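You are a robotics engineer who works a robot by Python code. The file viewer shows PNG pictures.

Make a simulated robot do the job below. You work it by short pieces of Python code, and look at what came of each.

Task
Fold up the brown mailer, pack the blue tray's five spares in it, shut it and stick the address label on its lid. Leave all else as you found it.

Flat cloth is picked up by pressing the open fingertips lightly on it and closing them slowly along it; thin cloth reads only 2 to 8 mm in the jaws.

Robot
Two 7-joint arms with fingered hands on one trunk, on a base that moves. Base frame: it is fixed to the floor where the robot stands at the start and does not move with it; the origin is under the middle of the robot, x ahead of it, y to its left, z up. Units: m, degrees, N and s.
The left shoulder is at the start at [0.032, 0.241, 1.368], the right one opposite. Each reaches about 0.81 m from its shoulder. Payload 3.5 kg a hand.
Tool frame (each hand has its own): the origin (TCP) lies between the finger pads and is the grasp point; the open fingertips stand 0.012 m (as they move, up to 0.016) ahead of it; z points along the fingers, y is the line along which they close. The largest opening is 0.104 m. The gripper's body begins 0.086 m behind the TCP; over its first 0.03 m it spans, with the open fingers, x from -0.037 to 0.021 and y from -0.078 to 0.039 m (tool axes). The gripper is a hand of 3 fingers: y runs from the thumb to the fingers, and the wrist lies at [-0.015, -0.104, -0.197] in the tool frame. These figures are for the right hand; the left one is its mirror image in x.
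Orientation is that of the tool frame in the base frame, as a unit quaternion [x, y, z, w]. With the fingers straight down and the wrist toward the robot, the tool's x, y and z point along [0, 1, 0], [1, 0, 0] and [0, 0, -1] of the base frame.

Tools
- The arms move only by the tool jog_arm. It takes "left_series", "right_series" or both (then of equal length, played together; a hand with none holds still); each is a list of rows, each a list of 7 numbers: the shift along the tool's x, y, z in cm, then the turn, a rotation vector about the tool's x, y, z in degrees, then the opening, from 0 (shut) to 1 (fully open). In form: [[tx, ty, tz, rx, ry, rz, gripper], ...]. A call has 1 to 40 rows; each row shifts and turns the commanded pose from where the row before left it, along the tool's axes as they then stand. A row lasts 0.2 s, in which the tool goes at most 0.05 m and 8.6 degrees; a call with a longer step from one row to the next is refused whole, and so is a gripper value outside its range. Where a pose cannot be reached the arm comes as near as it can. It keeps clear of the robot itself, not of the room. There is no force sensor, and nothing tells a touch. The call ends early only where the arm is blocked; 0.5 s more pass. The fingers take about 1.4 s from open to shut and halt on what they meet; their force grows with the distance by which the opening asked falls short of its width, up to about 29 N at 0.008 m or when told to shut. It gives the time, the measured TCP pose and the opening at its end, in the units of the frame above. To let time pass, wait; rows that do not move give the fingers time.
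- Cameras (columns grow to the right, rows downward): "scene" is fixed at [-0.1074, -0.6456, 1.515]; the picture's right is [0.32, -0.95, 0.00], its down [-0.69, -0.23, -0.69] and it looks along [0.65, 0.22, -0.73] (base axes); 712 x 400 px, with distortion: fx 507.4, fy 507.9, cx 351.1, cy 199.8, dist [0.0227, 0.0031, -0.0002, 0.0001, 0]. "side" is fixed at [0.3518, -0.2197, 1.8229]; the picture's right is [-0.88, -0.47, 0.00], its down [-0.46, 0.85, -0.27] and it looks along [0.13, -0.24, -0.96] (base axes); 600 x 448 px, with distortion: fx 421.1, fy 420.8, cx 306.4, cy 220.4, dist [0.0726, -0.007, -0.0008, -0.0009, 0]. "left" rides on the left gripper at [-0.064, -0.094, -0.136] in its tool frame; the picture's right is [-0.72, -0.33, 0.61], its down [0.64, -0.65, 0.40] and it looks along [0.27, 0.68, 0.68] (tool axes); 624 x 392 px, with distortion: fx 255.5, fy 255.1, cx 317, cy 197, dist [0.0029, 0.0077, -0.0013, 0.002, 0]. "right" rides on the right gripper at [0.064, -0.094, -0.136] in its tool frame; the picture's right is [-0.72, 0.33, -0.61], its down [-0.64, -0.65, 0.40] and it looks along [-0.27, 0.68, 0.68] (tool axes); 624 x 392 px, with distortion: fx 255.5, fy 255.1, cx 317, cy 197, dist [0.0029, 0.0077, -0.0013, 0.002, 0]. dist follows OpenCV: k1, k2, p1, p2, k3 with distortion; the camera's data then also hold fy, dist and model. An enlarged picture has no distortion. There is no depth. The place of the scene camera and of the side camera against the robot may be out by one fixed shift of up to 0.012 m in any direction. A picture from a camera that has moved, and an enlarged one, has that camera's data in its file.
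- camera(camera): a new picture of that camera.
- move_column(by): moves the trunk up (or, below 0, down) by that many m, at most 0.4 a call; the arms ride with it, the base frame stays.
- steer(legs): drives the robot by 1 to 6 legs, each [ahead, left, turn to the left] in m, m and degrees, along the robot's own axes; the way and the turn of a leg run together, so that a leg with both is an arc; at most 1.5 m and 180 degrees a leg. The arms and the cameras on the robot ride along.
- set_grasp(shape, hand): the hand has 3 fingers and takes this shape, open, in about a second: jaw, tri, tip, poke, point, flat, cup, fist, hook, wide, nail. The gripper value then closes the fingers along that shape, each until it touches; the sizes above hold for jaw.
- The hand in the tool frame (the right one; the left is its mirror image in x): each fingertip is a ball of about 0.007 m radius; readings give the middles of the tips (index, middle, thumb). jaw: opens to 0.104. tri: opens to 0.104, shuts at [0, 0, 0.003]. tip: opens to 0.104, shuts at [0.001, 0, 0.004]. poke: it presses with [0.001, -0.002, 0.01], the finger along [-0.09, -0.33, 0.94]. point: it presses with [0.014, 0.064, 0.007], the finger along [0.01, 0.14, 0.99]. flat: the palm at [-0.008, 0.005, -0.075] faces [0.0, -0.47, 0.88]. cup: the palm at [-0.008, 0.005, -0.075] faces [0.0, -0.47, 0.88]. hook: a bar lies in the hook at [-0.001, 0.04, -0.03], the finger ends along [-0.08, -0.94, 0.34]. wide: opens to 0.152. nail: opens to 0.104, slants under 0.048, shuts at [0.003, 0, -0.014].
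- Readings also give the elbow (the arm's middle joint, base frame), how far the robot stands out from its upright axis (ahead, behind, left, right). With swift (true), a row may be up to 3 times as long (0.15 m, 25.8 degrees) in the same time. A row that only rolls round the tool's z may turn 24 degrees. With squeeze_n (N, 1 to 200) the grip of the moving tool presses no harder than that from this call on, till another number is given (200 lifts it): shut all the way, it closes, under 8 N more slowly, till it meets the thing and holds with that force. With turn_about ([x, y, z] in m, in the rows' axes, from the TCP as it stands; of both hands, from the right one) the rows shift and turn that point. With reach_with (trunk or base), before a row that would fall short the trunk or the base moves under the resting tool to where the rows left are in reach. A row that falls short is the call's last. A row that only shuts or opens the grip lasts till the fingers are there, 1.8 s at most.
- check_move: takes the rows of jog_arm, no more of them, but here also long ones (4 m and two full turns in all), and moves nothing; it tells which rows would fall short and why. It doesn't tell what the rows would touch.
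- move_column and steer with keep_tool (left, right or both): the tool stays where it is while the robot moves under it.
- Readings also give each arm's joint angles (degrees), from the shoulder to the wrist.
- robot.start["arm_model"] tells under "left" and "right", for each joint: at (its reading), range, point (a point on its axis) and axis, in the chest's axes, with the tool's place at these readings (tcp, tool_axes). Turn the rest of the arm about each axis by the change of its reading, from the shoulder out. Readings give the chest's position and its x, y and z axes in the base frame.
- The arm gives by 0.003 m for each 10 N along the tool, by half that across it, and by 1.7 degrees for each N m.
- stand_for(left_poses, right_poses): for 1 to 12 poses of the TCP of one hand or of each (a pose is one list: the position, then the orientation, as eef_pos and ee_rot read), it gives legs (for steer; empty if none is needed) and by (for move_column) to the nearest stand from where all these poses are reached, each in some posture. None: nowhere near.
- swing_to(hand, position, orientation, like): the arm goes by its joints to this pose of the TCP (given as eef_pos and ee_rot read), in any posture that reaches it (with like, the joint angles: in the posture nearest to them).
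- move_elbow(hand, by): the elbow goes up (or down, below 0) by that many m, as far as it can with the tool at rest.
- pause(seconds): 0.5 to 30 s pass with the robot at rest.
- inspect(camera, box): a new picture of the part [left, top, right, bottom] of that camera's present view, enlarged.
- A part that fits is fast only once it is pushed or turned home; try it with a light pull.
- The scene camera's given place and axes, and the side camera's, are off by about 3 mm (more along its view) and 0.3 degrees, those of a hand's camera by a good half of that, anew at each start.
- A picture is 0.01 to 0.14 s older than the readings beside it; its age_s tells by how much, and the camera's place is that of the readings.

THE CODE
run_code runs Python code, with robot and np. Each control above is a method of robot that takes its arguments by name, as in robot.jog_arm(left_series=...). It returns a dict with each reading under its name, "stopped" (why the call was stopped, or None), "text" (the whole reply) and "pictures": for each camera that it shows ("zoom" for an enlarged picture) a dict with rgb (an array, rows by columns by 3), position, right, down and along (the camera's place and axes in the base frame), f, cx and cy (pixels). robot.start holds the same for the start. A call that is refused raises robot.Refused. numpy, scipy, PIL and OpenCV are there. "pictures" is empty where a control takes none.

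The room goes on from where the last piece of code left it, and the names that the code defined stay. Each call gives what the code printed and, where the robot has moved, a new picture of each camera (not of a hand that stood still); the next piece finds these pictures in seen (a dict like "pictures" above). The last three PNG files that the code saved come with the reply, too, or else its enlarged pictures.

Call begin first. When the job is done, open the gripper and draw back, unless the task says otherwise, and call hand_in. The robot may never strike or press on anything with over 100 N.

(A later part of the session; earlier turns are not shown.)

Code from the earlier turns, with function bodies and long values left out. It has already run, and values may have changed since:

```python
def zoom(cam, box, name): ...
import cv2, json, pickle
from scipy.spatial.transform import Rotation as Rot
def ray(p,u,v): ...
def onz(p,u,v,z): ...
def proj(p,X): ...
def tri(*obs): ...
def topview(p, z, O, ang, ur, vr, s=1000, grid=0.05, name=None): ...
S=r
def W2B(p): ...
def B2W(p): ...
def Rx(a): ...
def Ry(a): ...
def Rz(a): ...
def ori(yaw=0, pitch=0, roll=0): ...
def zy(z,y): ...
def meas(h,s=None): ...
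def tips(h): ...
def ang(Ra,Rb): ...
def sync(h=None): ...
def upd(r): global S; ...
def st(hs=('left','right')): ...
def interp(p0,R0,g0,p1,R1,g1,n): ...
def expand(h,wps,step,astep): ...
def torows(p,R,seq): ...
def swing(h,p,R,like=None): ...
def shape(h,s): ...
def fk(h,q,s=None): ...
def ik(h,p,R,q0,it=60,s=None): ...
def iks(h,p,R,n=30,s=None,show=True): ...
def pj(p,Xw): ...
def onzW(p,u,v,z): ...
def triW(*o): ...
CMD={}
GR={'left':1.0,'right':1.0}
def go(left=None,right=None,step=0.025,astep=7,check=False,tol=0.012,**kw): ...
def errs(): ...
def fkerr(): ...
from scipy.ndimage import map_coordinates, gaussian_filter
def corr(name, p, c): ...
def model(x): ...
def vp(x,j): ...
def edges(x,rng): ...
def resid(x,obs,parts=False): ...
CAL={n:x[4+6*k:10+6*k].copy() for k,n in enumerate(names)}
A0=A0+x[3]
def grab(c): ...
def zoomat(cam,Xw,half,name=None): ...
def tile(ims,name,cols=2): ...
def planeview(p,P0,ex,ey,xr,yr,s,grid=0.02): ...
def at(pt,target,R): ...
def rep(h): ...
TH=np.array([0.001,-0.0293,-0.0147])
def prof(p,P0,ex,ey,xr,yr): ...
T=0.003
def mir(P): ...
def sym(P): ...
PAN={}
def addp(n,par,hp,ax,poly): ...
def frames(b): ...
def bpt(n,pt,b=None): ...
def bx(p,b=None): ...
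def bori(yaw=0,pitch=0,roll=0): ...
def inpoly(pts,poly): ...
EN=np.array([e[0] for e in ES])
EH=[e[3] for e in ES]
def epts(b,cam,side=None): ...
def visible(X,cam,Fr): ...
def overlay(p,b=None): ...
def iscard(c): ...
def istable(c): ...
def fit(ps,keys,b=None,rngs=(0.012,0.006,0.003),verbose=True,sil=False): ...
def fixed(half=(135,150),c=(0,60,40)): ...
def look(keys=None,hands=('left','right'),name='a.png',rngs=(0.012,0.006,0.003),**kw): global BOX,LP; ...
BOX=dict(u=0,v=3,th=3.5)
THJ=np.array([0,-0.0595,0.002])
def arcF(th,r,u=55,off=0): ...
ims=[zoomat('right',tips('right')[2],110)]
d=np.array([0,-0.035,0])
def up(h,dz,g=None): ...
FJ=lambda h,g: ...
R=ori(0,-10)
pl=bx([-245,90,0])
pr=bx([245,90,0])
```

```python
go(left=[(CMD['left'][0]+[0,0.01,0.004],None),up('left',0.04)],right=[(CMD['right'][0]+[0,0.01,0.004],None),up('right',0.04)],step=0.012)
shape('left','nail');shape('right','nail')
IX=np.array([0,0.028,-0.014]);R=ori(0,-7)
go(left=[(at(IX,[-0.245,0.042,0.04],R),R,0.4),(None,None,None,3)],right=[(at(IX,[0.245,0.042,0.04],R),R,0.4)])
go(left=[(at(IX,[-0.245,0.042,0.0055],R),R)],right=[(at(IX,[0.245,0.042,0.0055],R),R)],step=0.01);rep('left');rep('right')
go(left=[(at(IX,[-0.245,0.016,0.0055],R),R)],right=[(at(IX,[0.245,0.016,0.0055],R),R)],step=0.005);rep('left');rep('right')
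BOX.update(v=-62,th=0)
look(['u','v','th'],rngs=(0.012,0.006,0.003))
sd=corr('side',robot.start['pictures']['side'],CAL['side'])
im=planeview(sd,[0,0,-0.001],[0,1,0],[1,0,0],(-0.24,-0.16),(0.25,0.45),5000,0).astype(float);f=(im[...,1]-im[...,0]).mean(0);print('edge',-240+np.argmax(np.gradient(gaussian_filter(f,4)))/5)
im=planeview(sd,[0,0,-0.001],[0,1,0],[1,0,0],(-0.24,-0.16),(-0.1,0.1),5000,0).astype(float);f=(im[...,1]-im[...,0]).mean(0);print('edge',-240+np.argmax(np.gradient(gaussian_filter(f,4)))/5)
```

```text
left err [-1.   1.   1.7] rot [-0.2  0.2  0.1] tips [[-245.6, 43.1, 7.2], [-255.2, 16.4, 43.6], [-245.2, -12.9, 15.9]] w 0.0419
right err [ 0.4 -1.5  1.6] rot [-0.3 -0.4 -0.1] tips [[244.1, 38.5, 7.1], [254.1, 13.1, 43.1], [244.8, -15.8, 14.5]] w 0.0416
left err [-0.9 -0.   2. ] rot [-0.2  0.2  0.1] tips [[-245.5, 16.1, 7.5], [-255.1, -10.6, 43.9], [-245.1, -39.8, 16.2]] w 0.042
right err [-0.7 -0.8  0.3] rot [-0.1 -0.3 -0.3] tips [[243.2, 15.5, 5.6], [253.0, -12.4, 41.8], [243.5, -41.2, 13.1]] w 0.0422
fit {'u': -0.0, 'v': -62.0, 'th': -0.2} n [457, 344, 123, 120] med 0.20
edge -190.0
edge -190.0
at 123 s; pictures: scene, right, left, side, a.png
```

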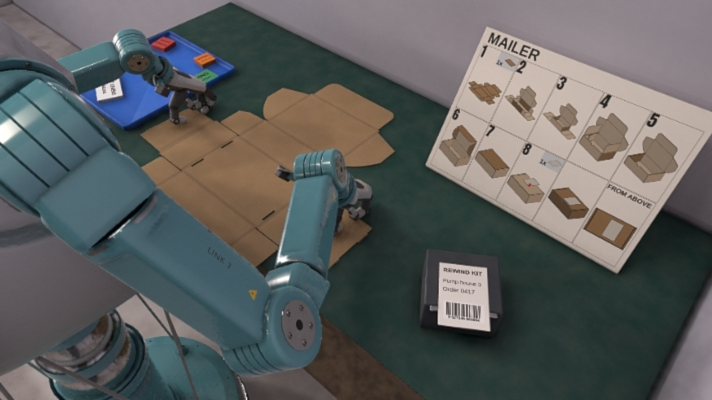

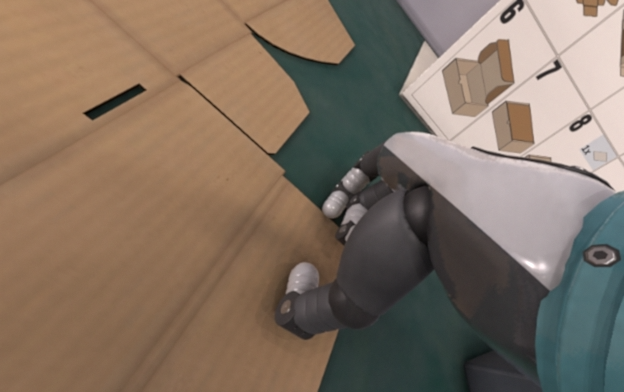

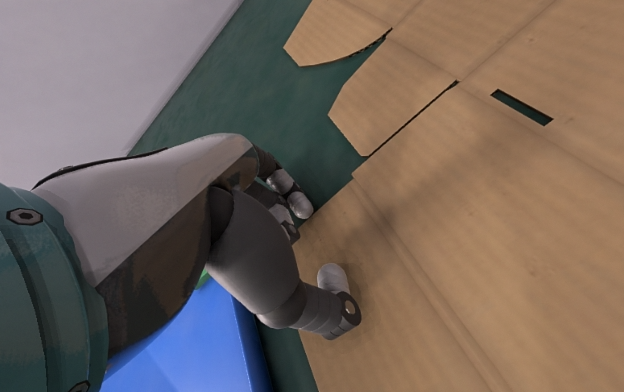

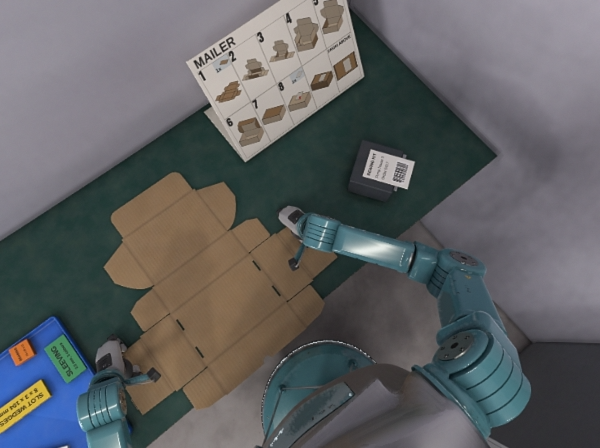

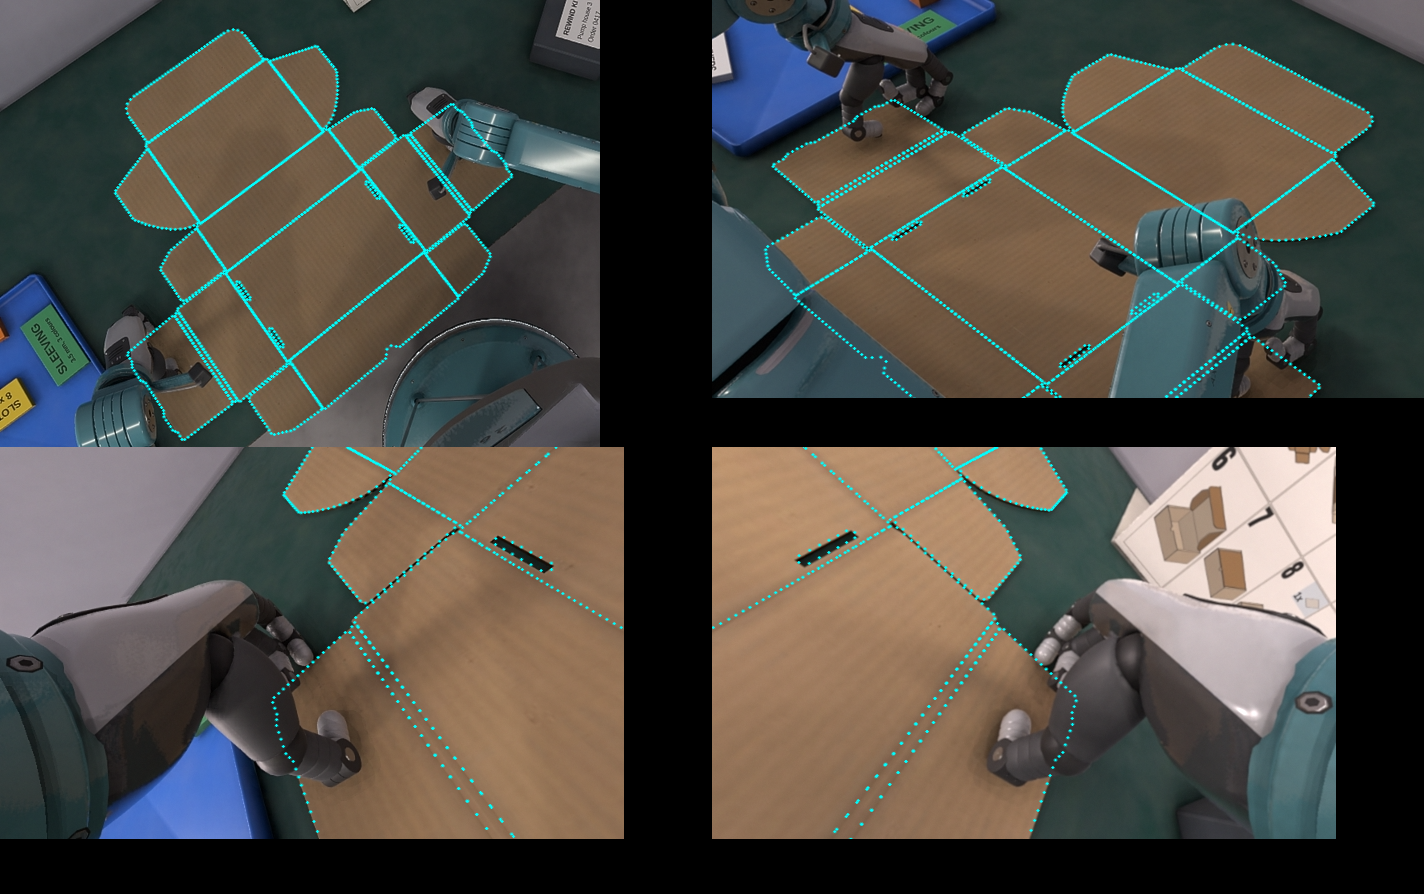

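```python
lib4=r'''
def chain(pts,lab):
    out=[]
    for k,(a,b) in enumerate(zip(pts[:-1],pts[1:])):
        a=np.array(a,float);b=np.array(b,float);n=max(2,int(np.linalg.norm(b[:3]-a[:3])/6))
        out+=[(a+(b-a)*t,lab+str(k)) for t in np.arange(n)/n]
    return out+[(np.array(pts[-1],float),lab+'tip')]
def lerp(a,b,t): return (np.array(a,float)*(1-t)+np.array(b,float)*t).tolist()
def hmodel(h,sh,g):
    # x,y,height,radius in mm (right hand)
    MC=[(-14,29,77,9),(-12,29,33,8.5),(-10,1,33,8),(-9,-4,47,7)]
    if sh in('jaw','tip') or (sh=='nail' and g>0.7):
        t=(g-0.15)/0.85
        th=lerp([(3,-30,90,15),(2,-37,50,11),(1,-25,15,8),(0,-13.5,-1,7)],[(3,-30,90,15),(2,-45,50,11),(1,-53,17,8),(0,-59.5,-2,7)],t)
        ix=lerp([(9,29,77,9),(8,30,30,8.5),(7,20,6,8),(6,13,-3,7)],[(9,29,77,9),(8,46,32,8.5),(7,53,8,8),(6,58.5,-3,7)],t)
        md=[(a[0]-20+i,)+tuple(a[1:]) for i,a in enumerate(ix)] if sh=='jaw' else MC
    elif sh=='nail':
        t=g/0.4
        th=lerp([(3,-30,90,15),(2,-33,50,11),(2,-29,20,8),(3,-7,14.5,7)],[(3,-30,90,15),(2,-45,50,11),(1,-52,20,8),(1,-29,15,7)],t)
        ix=lerp([(9,29,77,9),(6,42,33,8.5),(5,22,16,8),(4,5,13,7)],[(9,29,77,9),(5,56,40,8.5),(3,43,18,8),(1,28,14,7)],t);md=MC
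    elif sh=='point':
        th=[(3,-30,90,15),(8,-23,46,11),(14,8,20,8),(18,31,26,7)];ix=[(10,29,77,9),(12,53,35,8.5),(13,61,10,8),(14,63,0,7)];md=[(-14,29,77,9),(-12,18,33,8.5),(-10,-8,42,8),(-10,-7,57,7)]
    elif sh=='poke':
        th=[(3,-30,90,15),(4,-47,50,11),(5,-22,25,8),(6,-3,41,7)];ix=[(9,29,77,9),(5,17,32,8.5),(3,8,9,8),(2,2,-3,7)];md=MC
    L=chain(th,'th')+chain(ix,'ix')+chain(md,'md')
    for x_ in (-15,9): L+=chain([(x_,20,83,12),(x_,-15,100,17),(x_*0.8-3,-48,120,20)],'palm')
    L+=chain([(-15,-64,142,34),(-15,-85,171,36),(-15,-104,197,46)],'wrist')+chain([(20,-78,140,8),(66,-100,142,8)],'cam')+[(np.array([66,-102,145,22.]),'cam')]
    A=np.array([a for a,_ in L])/1000;A[:,2]*=-1
    if h=='left':A[:,0]*=-1
    return A[:,:3],A[:,3],[l for _,l in L]
def hsph(h,p,R,sh=None,g=None):
    c,r,l=hmodel(h,sh or S[h+'_shape'],GR[h] if g is None else g);return p+c@R.T,r,l
def pdist(C,n,Fr):
    R,t=Fr[n];Y=(C-t)@R;poly=PAN[n]['poly'];a=poly[:,:2];b=np.roll(a,-1,0);d=b-a
    s=np.clip(((Y[:,None,:2]-a)*d).sum(2)/((d*d).sum(1)+1e-12),0,1);e=np.linalg.norm(Y[:,None,:2]-a-s[...,None]*d,axis=2).min(1)
    e[inpoly(Y,poly)]=0
    return np.hypot(e,np.maximum(0,abs(Y[:,2])-T/2))
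def clear(h,p,R,b=None,sh=None,g=None,other=None,thr=0.006,show=True):
    C,r,l=hsph(h,p,R,sh,g);Fr=frames(b or BOX);out=[]
    for n in PAN:
        d=pdist(C,n,Fr)-r
        for grp in ('th','ix','md','palm','wrist','cam'):
            k=[i for i in range(len(l)) if l[i].startswith(grp)];j=k[int(d[k].argmin())]
            if d[j]<thr: out.append((n,l[j],round(float(d[j])*1000,1)))
    d=np.hypot(np.maximum(0,C[:,2]+0.001),np.maximum(0,-0.19-C[:,1]))-r;j=d.argmin()
    if d[j]<thr: out.append(('table',l[j],round(float(d[j])*1000,1)))
    o='left' if h=='right' else 'right'
    C2,r2,l2=hsph(o,*(other or CMD[o]))
    d=np.linalg.norm(C[:,None]-C2,axis=2)-r[:,None]-r2;i,j=np.unravel_index(d.argmin(),d.shape)
    if d[i,j]<0.02: out.append(('HAND '+l2[j],l[i],round(float(d[i,j])*1000,1)))
    if show: print(out)
    return out
def wb(**k): b=dict(BOX);b.update(k);return b
def pn(n,pt,b=None,off=0):
    # point of a panel (flat mm coords), off mm toward its inner face
    return bpt(n,[pt[0],pt[1],off],b)
'''
exec(lib4)
go(left=[(CMD['left'][0]+[0,0.008,0.003],None),up('left',0.05)],right=[(CMD['right'][0]+[0,0.008,0.003],None),up('right',0.05)],step=0.015)
shape('left','jaw')
RL=bori(-70)
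go(left=[(bx([-25,15,60]),RL,0.6),(bx([-25,15,20]),RL)]);go(left=[(bx([-25,15,8.5]),RL)],step=0.005);rep('left')
R=bori(5,25)
def thF(th,r=69,u=55): return at(TH,pn('F',(u,-76.4-r),wb(F=th),-8.7),R)
for th in (-3,0,20,45,70,90,110,125): print(th,end=' ');clear('right',thF(th),R,wb(F=max(th,0)))
p0=thF(-4)
wp=[(p0+[0.03,-0.03,0.07],R),(p0+[0,-0.03,0.0],R),(p0,R)]
go(right=wp,check=True);
```

```text
left err [ 0.1 -1.   4.7] rot [0.2 0.1 0. ] tips [[12.7, -40.1, 9.5], [5.8, -25.4, 8.8], [-61.1, -61.5, 10.2]] w 0.0618
-3 [('F', 'thtip', 3.4), ('F', 'ixtip', 2.8), ('table', 'ixtip', 5.8)]
0 [('F', 'thtip', -0.2)]
20 [('F', 'thtip', -0.2)]
45 [('F', 'thtip', -0.2)]
70 [('F', 'thtip', -0.1)]
90 [('F', 'thtip', 0.1)]
110 [('F', 'thtip', 0.2)]
125 [('F', 'thtip', 0.3)]
right hand would fall short: row 9, 10, 11 (row 9: the arm would meet the robot's body; short by 0.006 m and 1.0 degrees; another posture of the arm reaches the last pose; with reach_with the robot looks for a place from which the rows are in reach)
right fingertips at the last pose, as now bent (base frame): [[0.438, -0.2, 0.773], [0.394, -0.195, 0.789], [0.388, -0.183, 0.749]]
at 130 s; pictures: scene, right, left, side
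```

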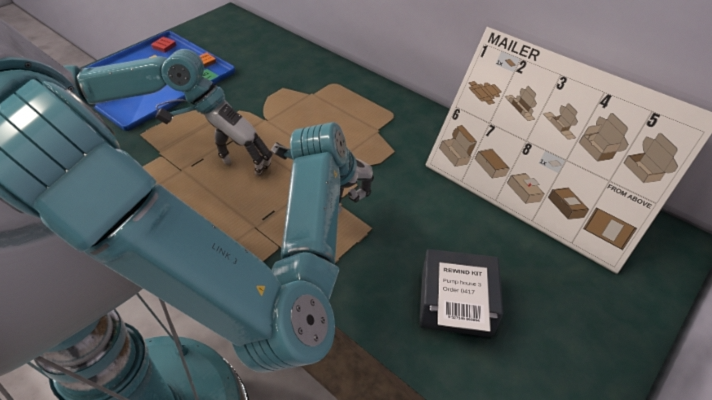

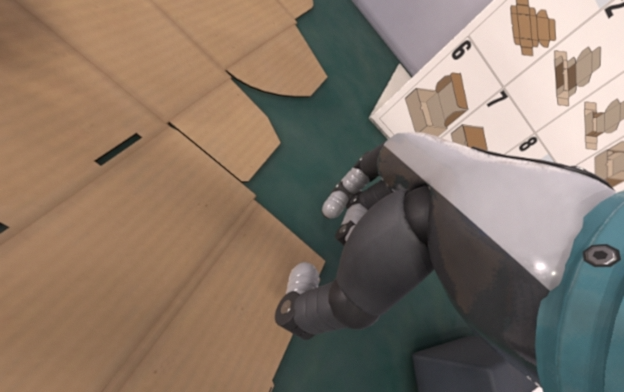

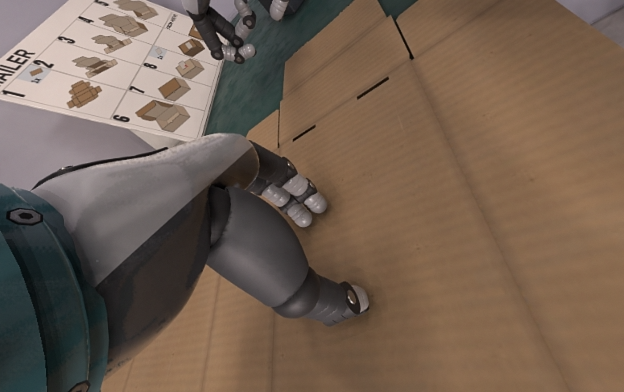

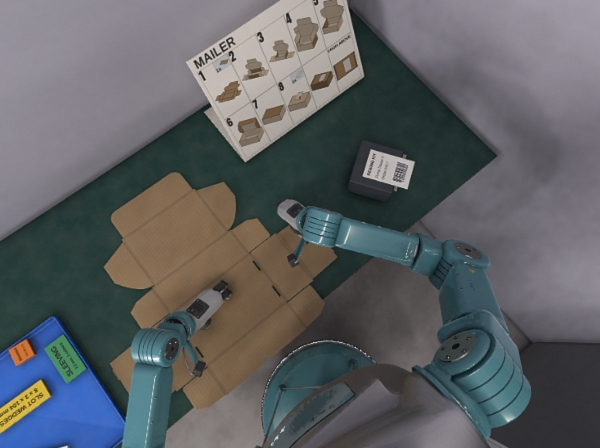

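```python
def tune(hs=('left','right'),k=0.4):
    for h in ([hs] if isinstance(hs,str) else hs):
        p,R_=meas(h);p0_,R0=CMD[h]
        CMD[h]=(p0_+k*(p-p0_),Rot.from_rotvec(k*Rot.from_matrix(R_@R0.T).as_rotvec()).as_matrix()@R0)
def drive(legs,**kw):
    upd(robot.steer(legs=legs,**kw));sync();print('base',np.round(B2W(list(S['robot x, y, heading'][:2])+[0])[:2]*1000),S['robot x, y, heading'][2]-np.degrees(A0))
go(left=[up('left',0.05)])
drive([[-0.08,0,0]])
go(left=[(bx([-25,15,50]),RL)],right=[(p0+[0.03,-0.0,0.09],R)]);tune()
go(left=[(bx([-25,15,22]),RL)],right=[(p0+[0.0,-0.03,0.06],R)]);tune();st()
go(left=[(bx([-25,15,8.5]),RL)],step=0.005);rep('left')
go(right=[(p0+[0,-0.03,0.0],R),(p0,R)],step=0.012);rep('right');st()
go(right=[(thF(a),R) for a in (0,5,10,15,20,25,30)],step=0.006);rep('right')
BOX['F']=30
look(['u','v','th','F','eFL','eFR'])
```

```text
base [   6. -556.] -0.22394699116232175
left p [-25.2 -47.1  21.3] err [-0.1 -0.1 -0.4] rot [ 0.1 -0.1 -0.1] w 62.1 jaw q [ 42  12 -42  74  54 -64 -40] elb [-278 -304  221]
right p [  50.8 -205.4   44.7] err [-1.1 -0.8 -0.8] rot [0.1 0.1 0. ] w 42.0 nail q [ -1  19 -58 120 -50 -65  64] elb [ 324 -521  161]
left err [0.7 0.4 4.8] rot [ 0.3 -0.1 -0.1] tips [[13.4, -38.7, 9.7], [7.7, -23.0, 9.6], [-61.7, -60.9, 10.3]] w 0.0625
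right err [ 0.4 -0.1  0.4] rot [-0.2 -0.2 -0.1] tips [[50.2, -154.6, 11.0], [63.8, -196.3, 26.9], [55.3, -206.4, -12.6]] w 0.042
left p [-24.2 -47.1  12.6] err [ 0.8 -0.2  4.1] rot [ 0.2 -0.3  0.2] w 61.0 jaw q [ 41  12 -42  72  54 -63 -41] elb [-276 -304  219]
right p [  53.1 -174.2  -13.5] err [ 0.4 -0.1  0.4] rot [-0.2 -0.2 -0.1] w 42.0 nail q [  3  17 -56 105 -51 -57  72] elb [ 316 -502  159]
right err [ 2.6 -0.6 -0.1] rot [ 0.  -0.1 -0. ] tips [[52.4, -151.0, 51.0], [66.1, -192.8, 66.8], [55.9, -203.1, 26.8]] w 0.0428
fit {'u': -0.2, 'v': -61.9, 'th': -0.3, 'F': 27.1, 'eFL': 2.3, 'eFR': 4.1} n [503, 410, 106, 274] med 0.44
at 142 s; pictures: scene, right, left, side, a.png
```

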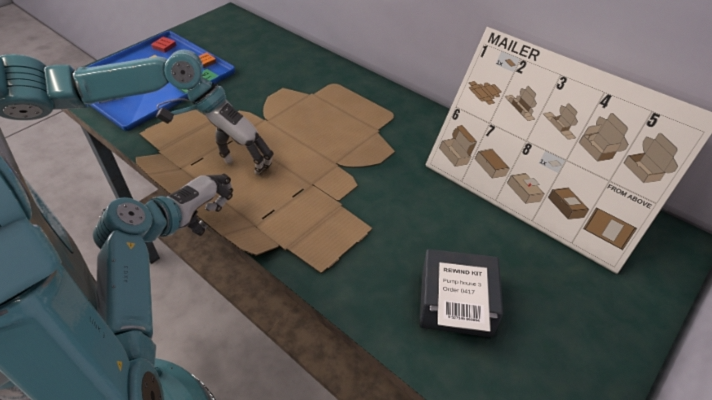

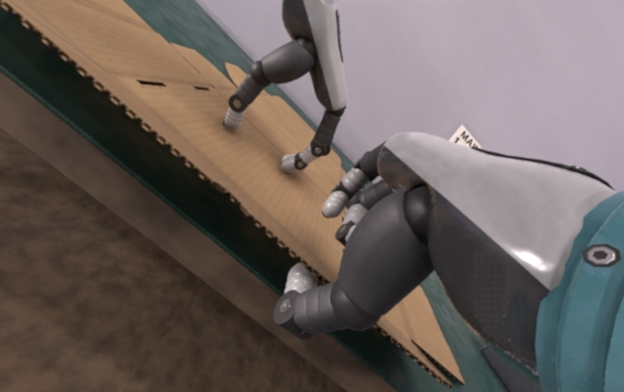

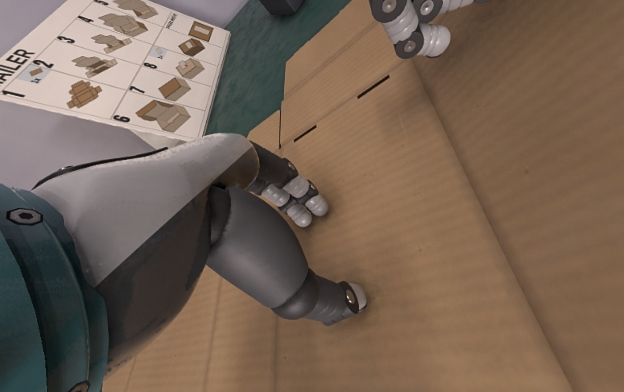

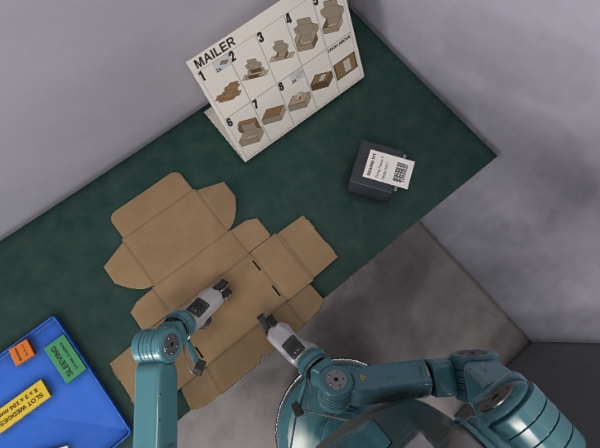

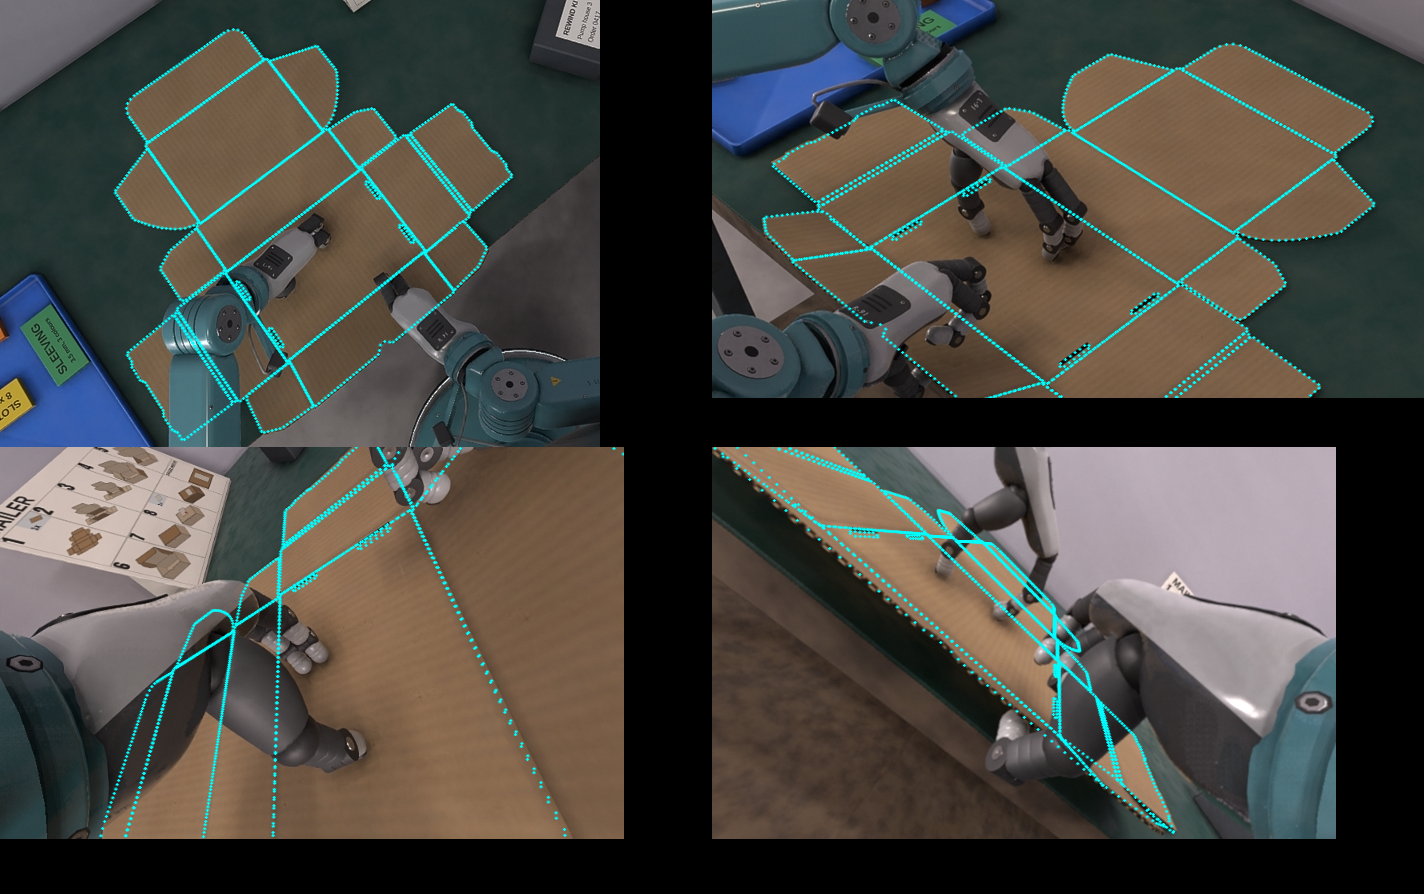

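```python
go(right=[(thF(a,66),R) for a in range(35,91,5)],step=0.008);rep('right')
BOX.update(F=89,eFL=0,eFR=0)
look(['u','v','th','F'],name='b.png')
go(right=[(thF(a,66),R) for a in range(85,34,-10)],step=0.012);rep('right')
upd(robot.pause(seconds=1))
LP=fixed()+[grab('left'),grab('right')];tile(LP,'a.png')
```

```text
right err [ 0.9 -1.3  0.6] rot [-0.  -0.   0.1] tips [[50.6, -96.2, 90.7], [64.4, -137.9, 106.6], [52.3, -148.6, 67.3]] w 0.0425
fit {'u': 1.1, 'v': -60.6, 'th': 0.6, 'F': 88.7} n [553, 415, 218, 288] med 0.40
right err [ 2.6  0.6 -0.7] rot [-0.2 -0.1  0.1] tips [[55.5, -142.4, 54.1], [69.3, -184.2, 70.0], [60.7, -195.3, 31.1]] w 0.0417
at 147 s; pictures: scene, right, side, b.png, a.png
```

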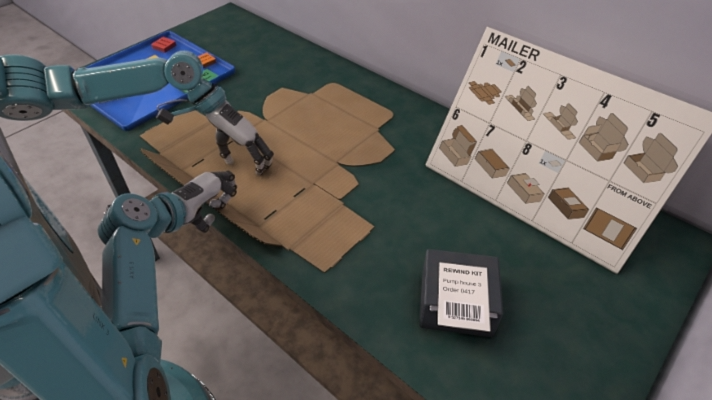

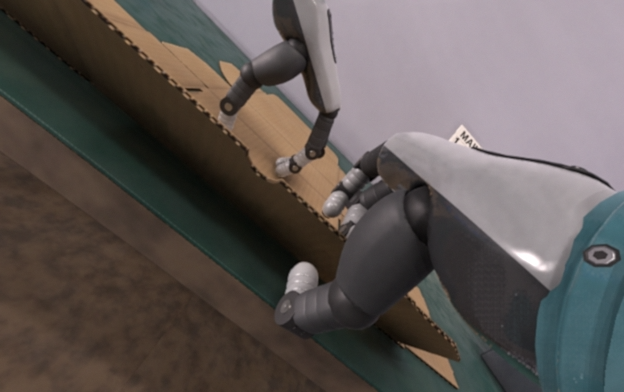

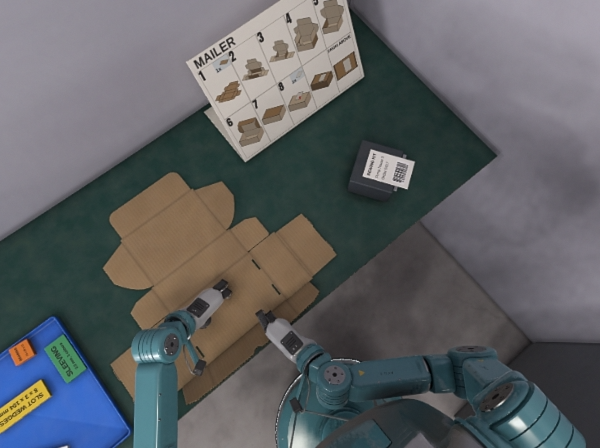

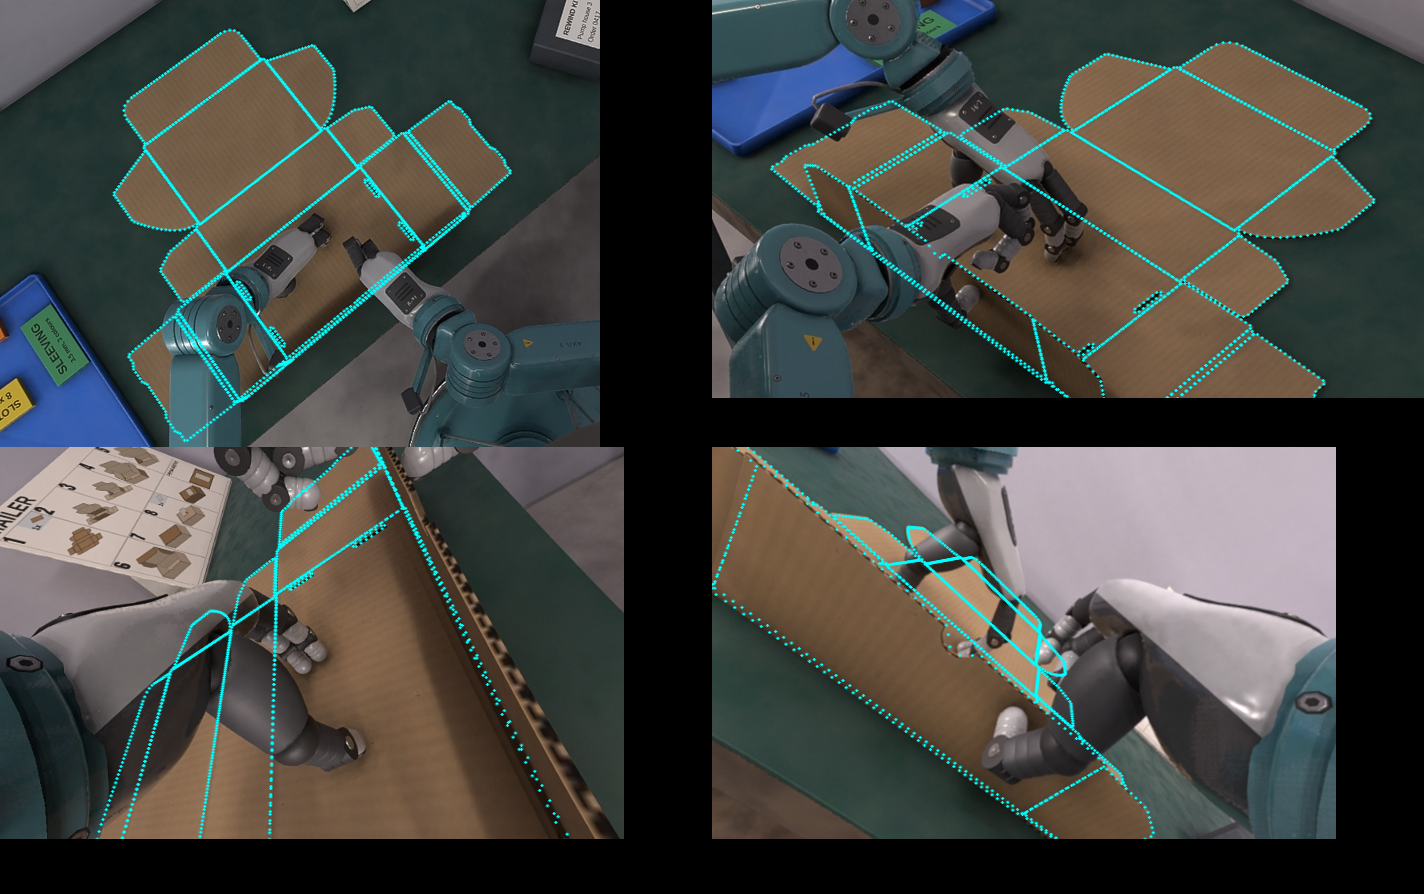

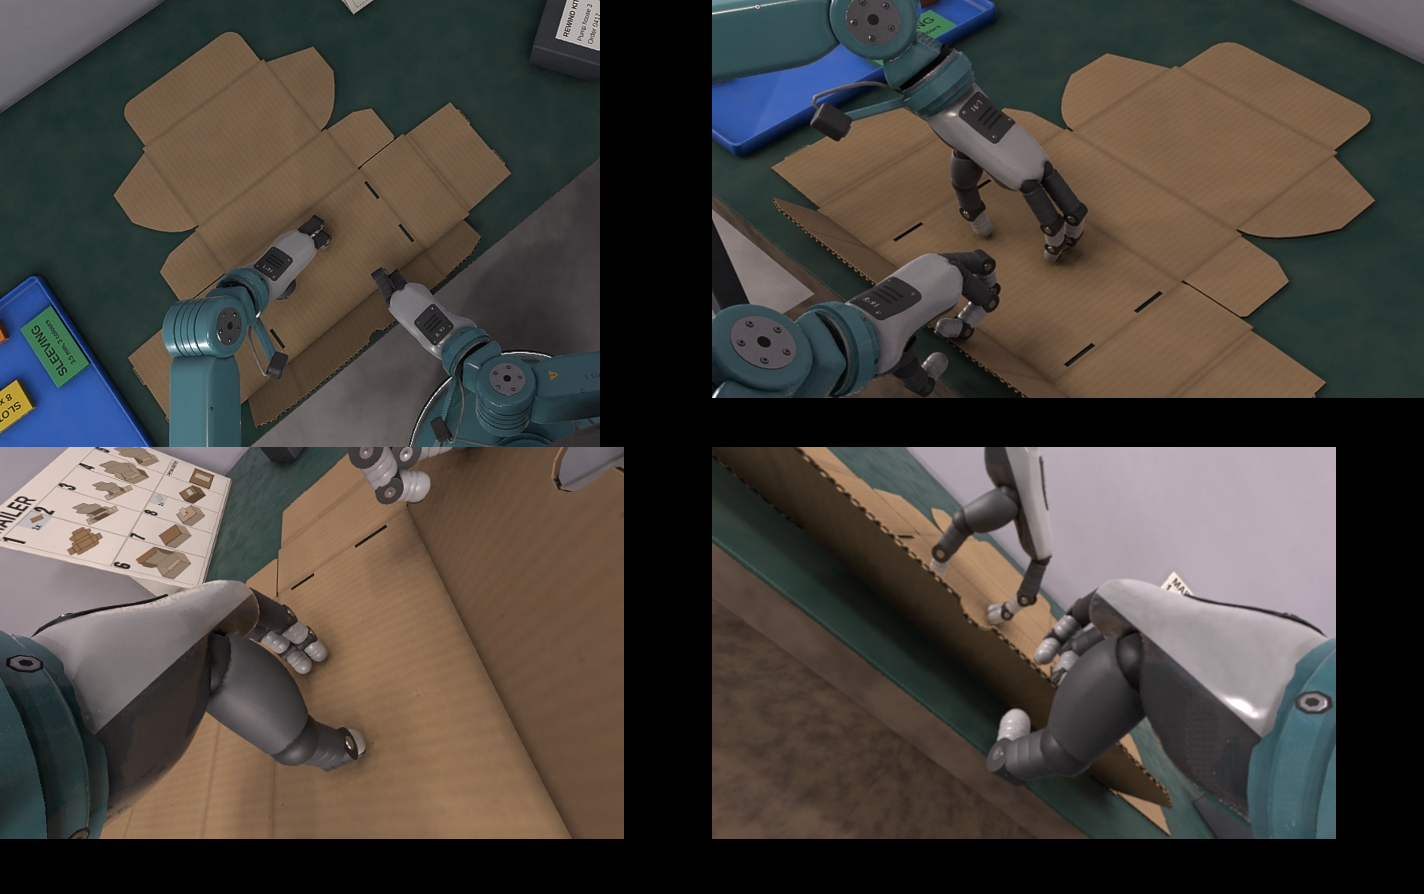

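```python
lib5=r'''
def edgemap(p):
    if '_em' not in p:
        im=cv2.GaussianBlur(p['rgb'].astype(np.float32),(0,0),0.8)
        c=cv2.dilate(iscard(im).astype(np.uint8),np.ones((5,5)))
        ot=cv2.dilate((~(iscard(im)|istable(im)|(im.max(-1)<45))).astype(np.uint8),np.ones((3,3)))
        r=np.log(im[...,0]+15)
        gx=cv2.Sobel(r,cv2.CV_32F,1,0)/8;gy=cv2.Sobel(r,cv2.CV_32F,0,1)/8
        p['_em']=(gx*c*(1-0.6*ot),gy*c*(1-0.6*ot))
    return p['_em']
def kids(k): return [k]+[m for n in PAN if PAN[n]['par']==k for m in kids(n)]
def score(ps,b,pans=None):
    s=0
    for p in ps:
        cam=B2W(p['position']);X,D,sd,Fr=epts(b,cam);dep=(W2B(X)-p['position'])@p['along']
        ok=(dep>0.05)&np.array([h is False for h in EH])
        if pans: ok&=np.isin(EN,pans)
        ok&=visible(X,cam,Fr);i=np.where(ok)[0]
        if len(i)==0: continue
        a=pj(p,X[i]);t=pj(p,X[i]+0.001*D[i])-a;t/=np.linalg.norm(t,axis=1)[:,None]+1e-9;nr=np.c_[-t[:,1],t[:,0]]
        gx,gy=edgemap(p);q=(a[:,None]+nr[:,None]*np.array([-2,-1,0,1,2.])[None,:,None]).astype(np.float32)
        g=abs(cv2.remap(gx,q[...,0],q[...,1],cv2.INTER_LINEAR)*nr[:,:1]+cv2.remap(gy,q[...,0],q[...,1],cv2.INTER_LINEAR)*nr[:,1:])
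        s+=np.minimum(g.max(1),0.06).sum()
    return s
def scan(key,lo,hi,ps=None,d=2,only=False):
    ps=ps or LP;xs=np.arange(lo,hi+0.01,d);pans=([key] if only else kids(key)) if key in PAN else None
    sc=np.array([score(ps,wb(**{key:x}),pans) for x in xs]);BOX[key]=float(xs[sc.argmax()]);print('scan',key,BOX[key],'peak %.1f med %.1f'%(sc.max(),np.median(sc)))
def snap(hands=('left','right'),**kw):
    global LP
    LP=fixed(**kw)+[grab(h) for h in hands]
def refit(keys,name='a.png',rngs=(0.006,0.003),raw=None):
    global BOX
    if keys: BOX=fit(LP,keys,rngs=rngs)
    tile([overlay(p) for p in LP],name)
    if raw: tile(LP,raw)
'''
exec(lib5)
scan('F',30,95);clear('right',*meas('right'))
go(right=[(CMD['right'][0]+[0,-0.01,0.07],None)],step=0.012);upd(robot.pause(seconds=1))
snap();scan('F',30,95);refit(['u','v','th','F'])
```

```text
scan F 50.0 peak 14.8 med 7.4
[('F', 'md2', -0.2)]
scan F 50.0 peak 16.3 med 9.1
fit {'u': 0.9, 'v': -60.3, 'th': 0.6, 'F': 49.2} n [586, 430, 245, 365] med 0.45
at 150 s; pictures: scene, right, side, a.png
```

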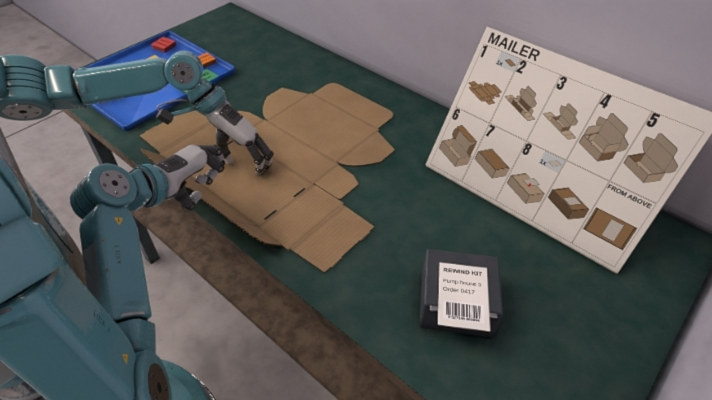

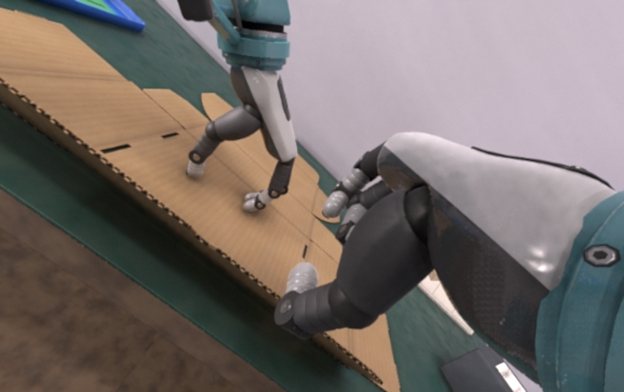

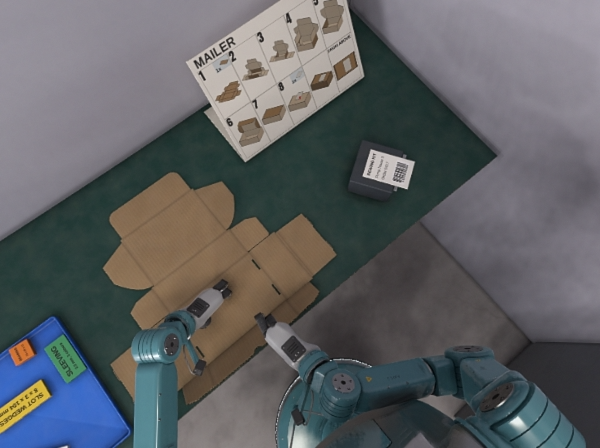

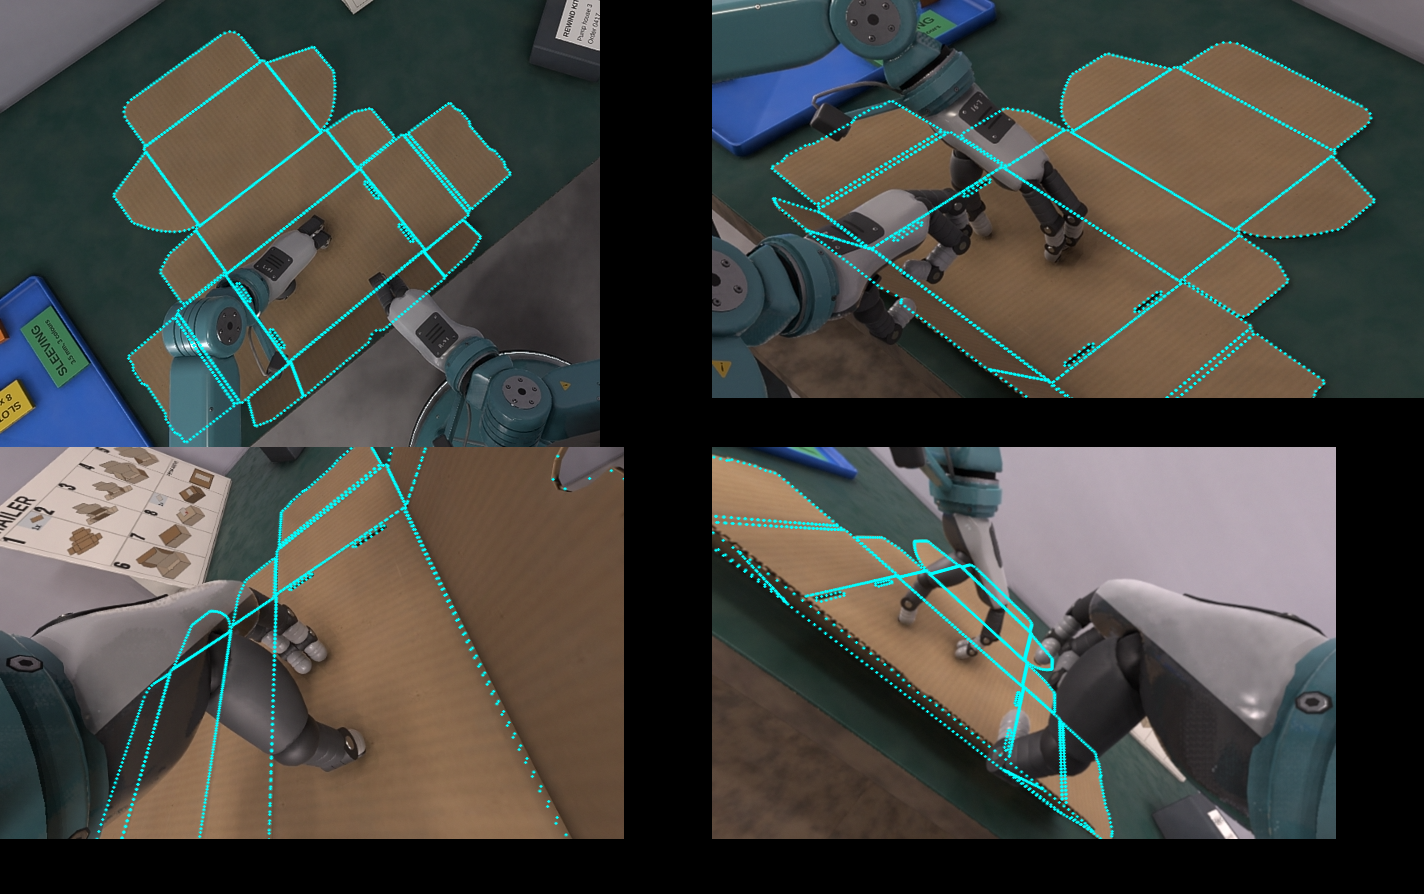

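```python
for a in (110,120,130,140): print(a,end=' ');clear('left',*meas('left'),wb(F=a),thr=0.02)
for a in (80,70,60): print(a,end=' ');clear('right',thF(a,70),R,wb(F=90),thr=0.015)
go(right=[(thF(35,70)+[0,-0.005,0.01],R),(thF(42,69),R)],step=0.012)
go(right=[(thF(a,68),R) for a in list(range(50,126,6))+[128]],step=0.008);rep('right')
BOX['F']=128;snap();scan('F',110,135);refit(['u','v','th','F'],name='b.png')
go(right=[(thF(a,71),R) for a in range(120,71,-8)],step=0.012)
go(right=[(CMD['right'][0]+[0,-0.01,0.06],None)],step=0.012);upd(robot.pause(seconds=1))
snap();scan('F',50,120);refit(['u','v','th','F'])
```

```text
110 [('floor', 'thtip', 2.4), ('floor', 'ixtip', 1.1), ('floor', 'mdtip', 1.1), ('table', 'ixtip', 4.1)]
120 [('floor', 'thtip', 2.4), ('floor', 'ixtip', 1.1), ('floor', 'mdtip', 1.1), ('table', 'ixtip', 4.1)]
130 [('floor', 'thtip', 2.4), ('floor', 'ixtip', 1.1), ('floor', 'mdtip', 1.1), ('F', 'th1', 12.5), ('table', 'ixtip', 4.1)]
140 [('floor', 'thtip', 2.4), ('floor', 'ixtip', 1.1), ('floor', 'mdtip', 1.1), ('F', 'th1', 4.4), ('table', 'ixtip', 4.1)]
80 [('F', 'thtip', 12.1), ('F', 'md2', 7.9)]
70 [('F', 'ixtip', 12.3), ('F', 'md1', 6.6)]
60 [('F', 'ixtip', 1.1), ('F', 'md1', 5.0)]
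right err [ 1.5 -1.5  0.5] rot [-0.3 -0.1  0. ] tips [[53.2, -50.2, 83.5], [66.9, -91.9, 99.5], [58.0, -101.7, 61.4]] w 0.0424
scan F 126.0 peak 16.5 med 10.9
fit {'u': 1.1, 'v': -60.6, 'th': 0.6, 'F': 127.3} n [524, 422, 241, 225] med 0.46
scan F 82.0 peak 15.0 med 6.0
fit {'u': 1.1, 'v': -60.7, 'th': 0.7, 'F': 82.6} n [532, 367, 235, 391] med 0.52
at 159 s; pictures: scene, right, side, b.png, a.png
```

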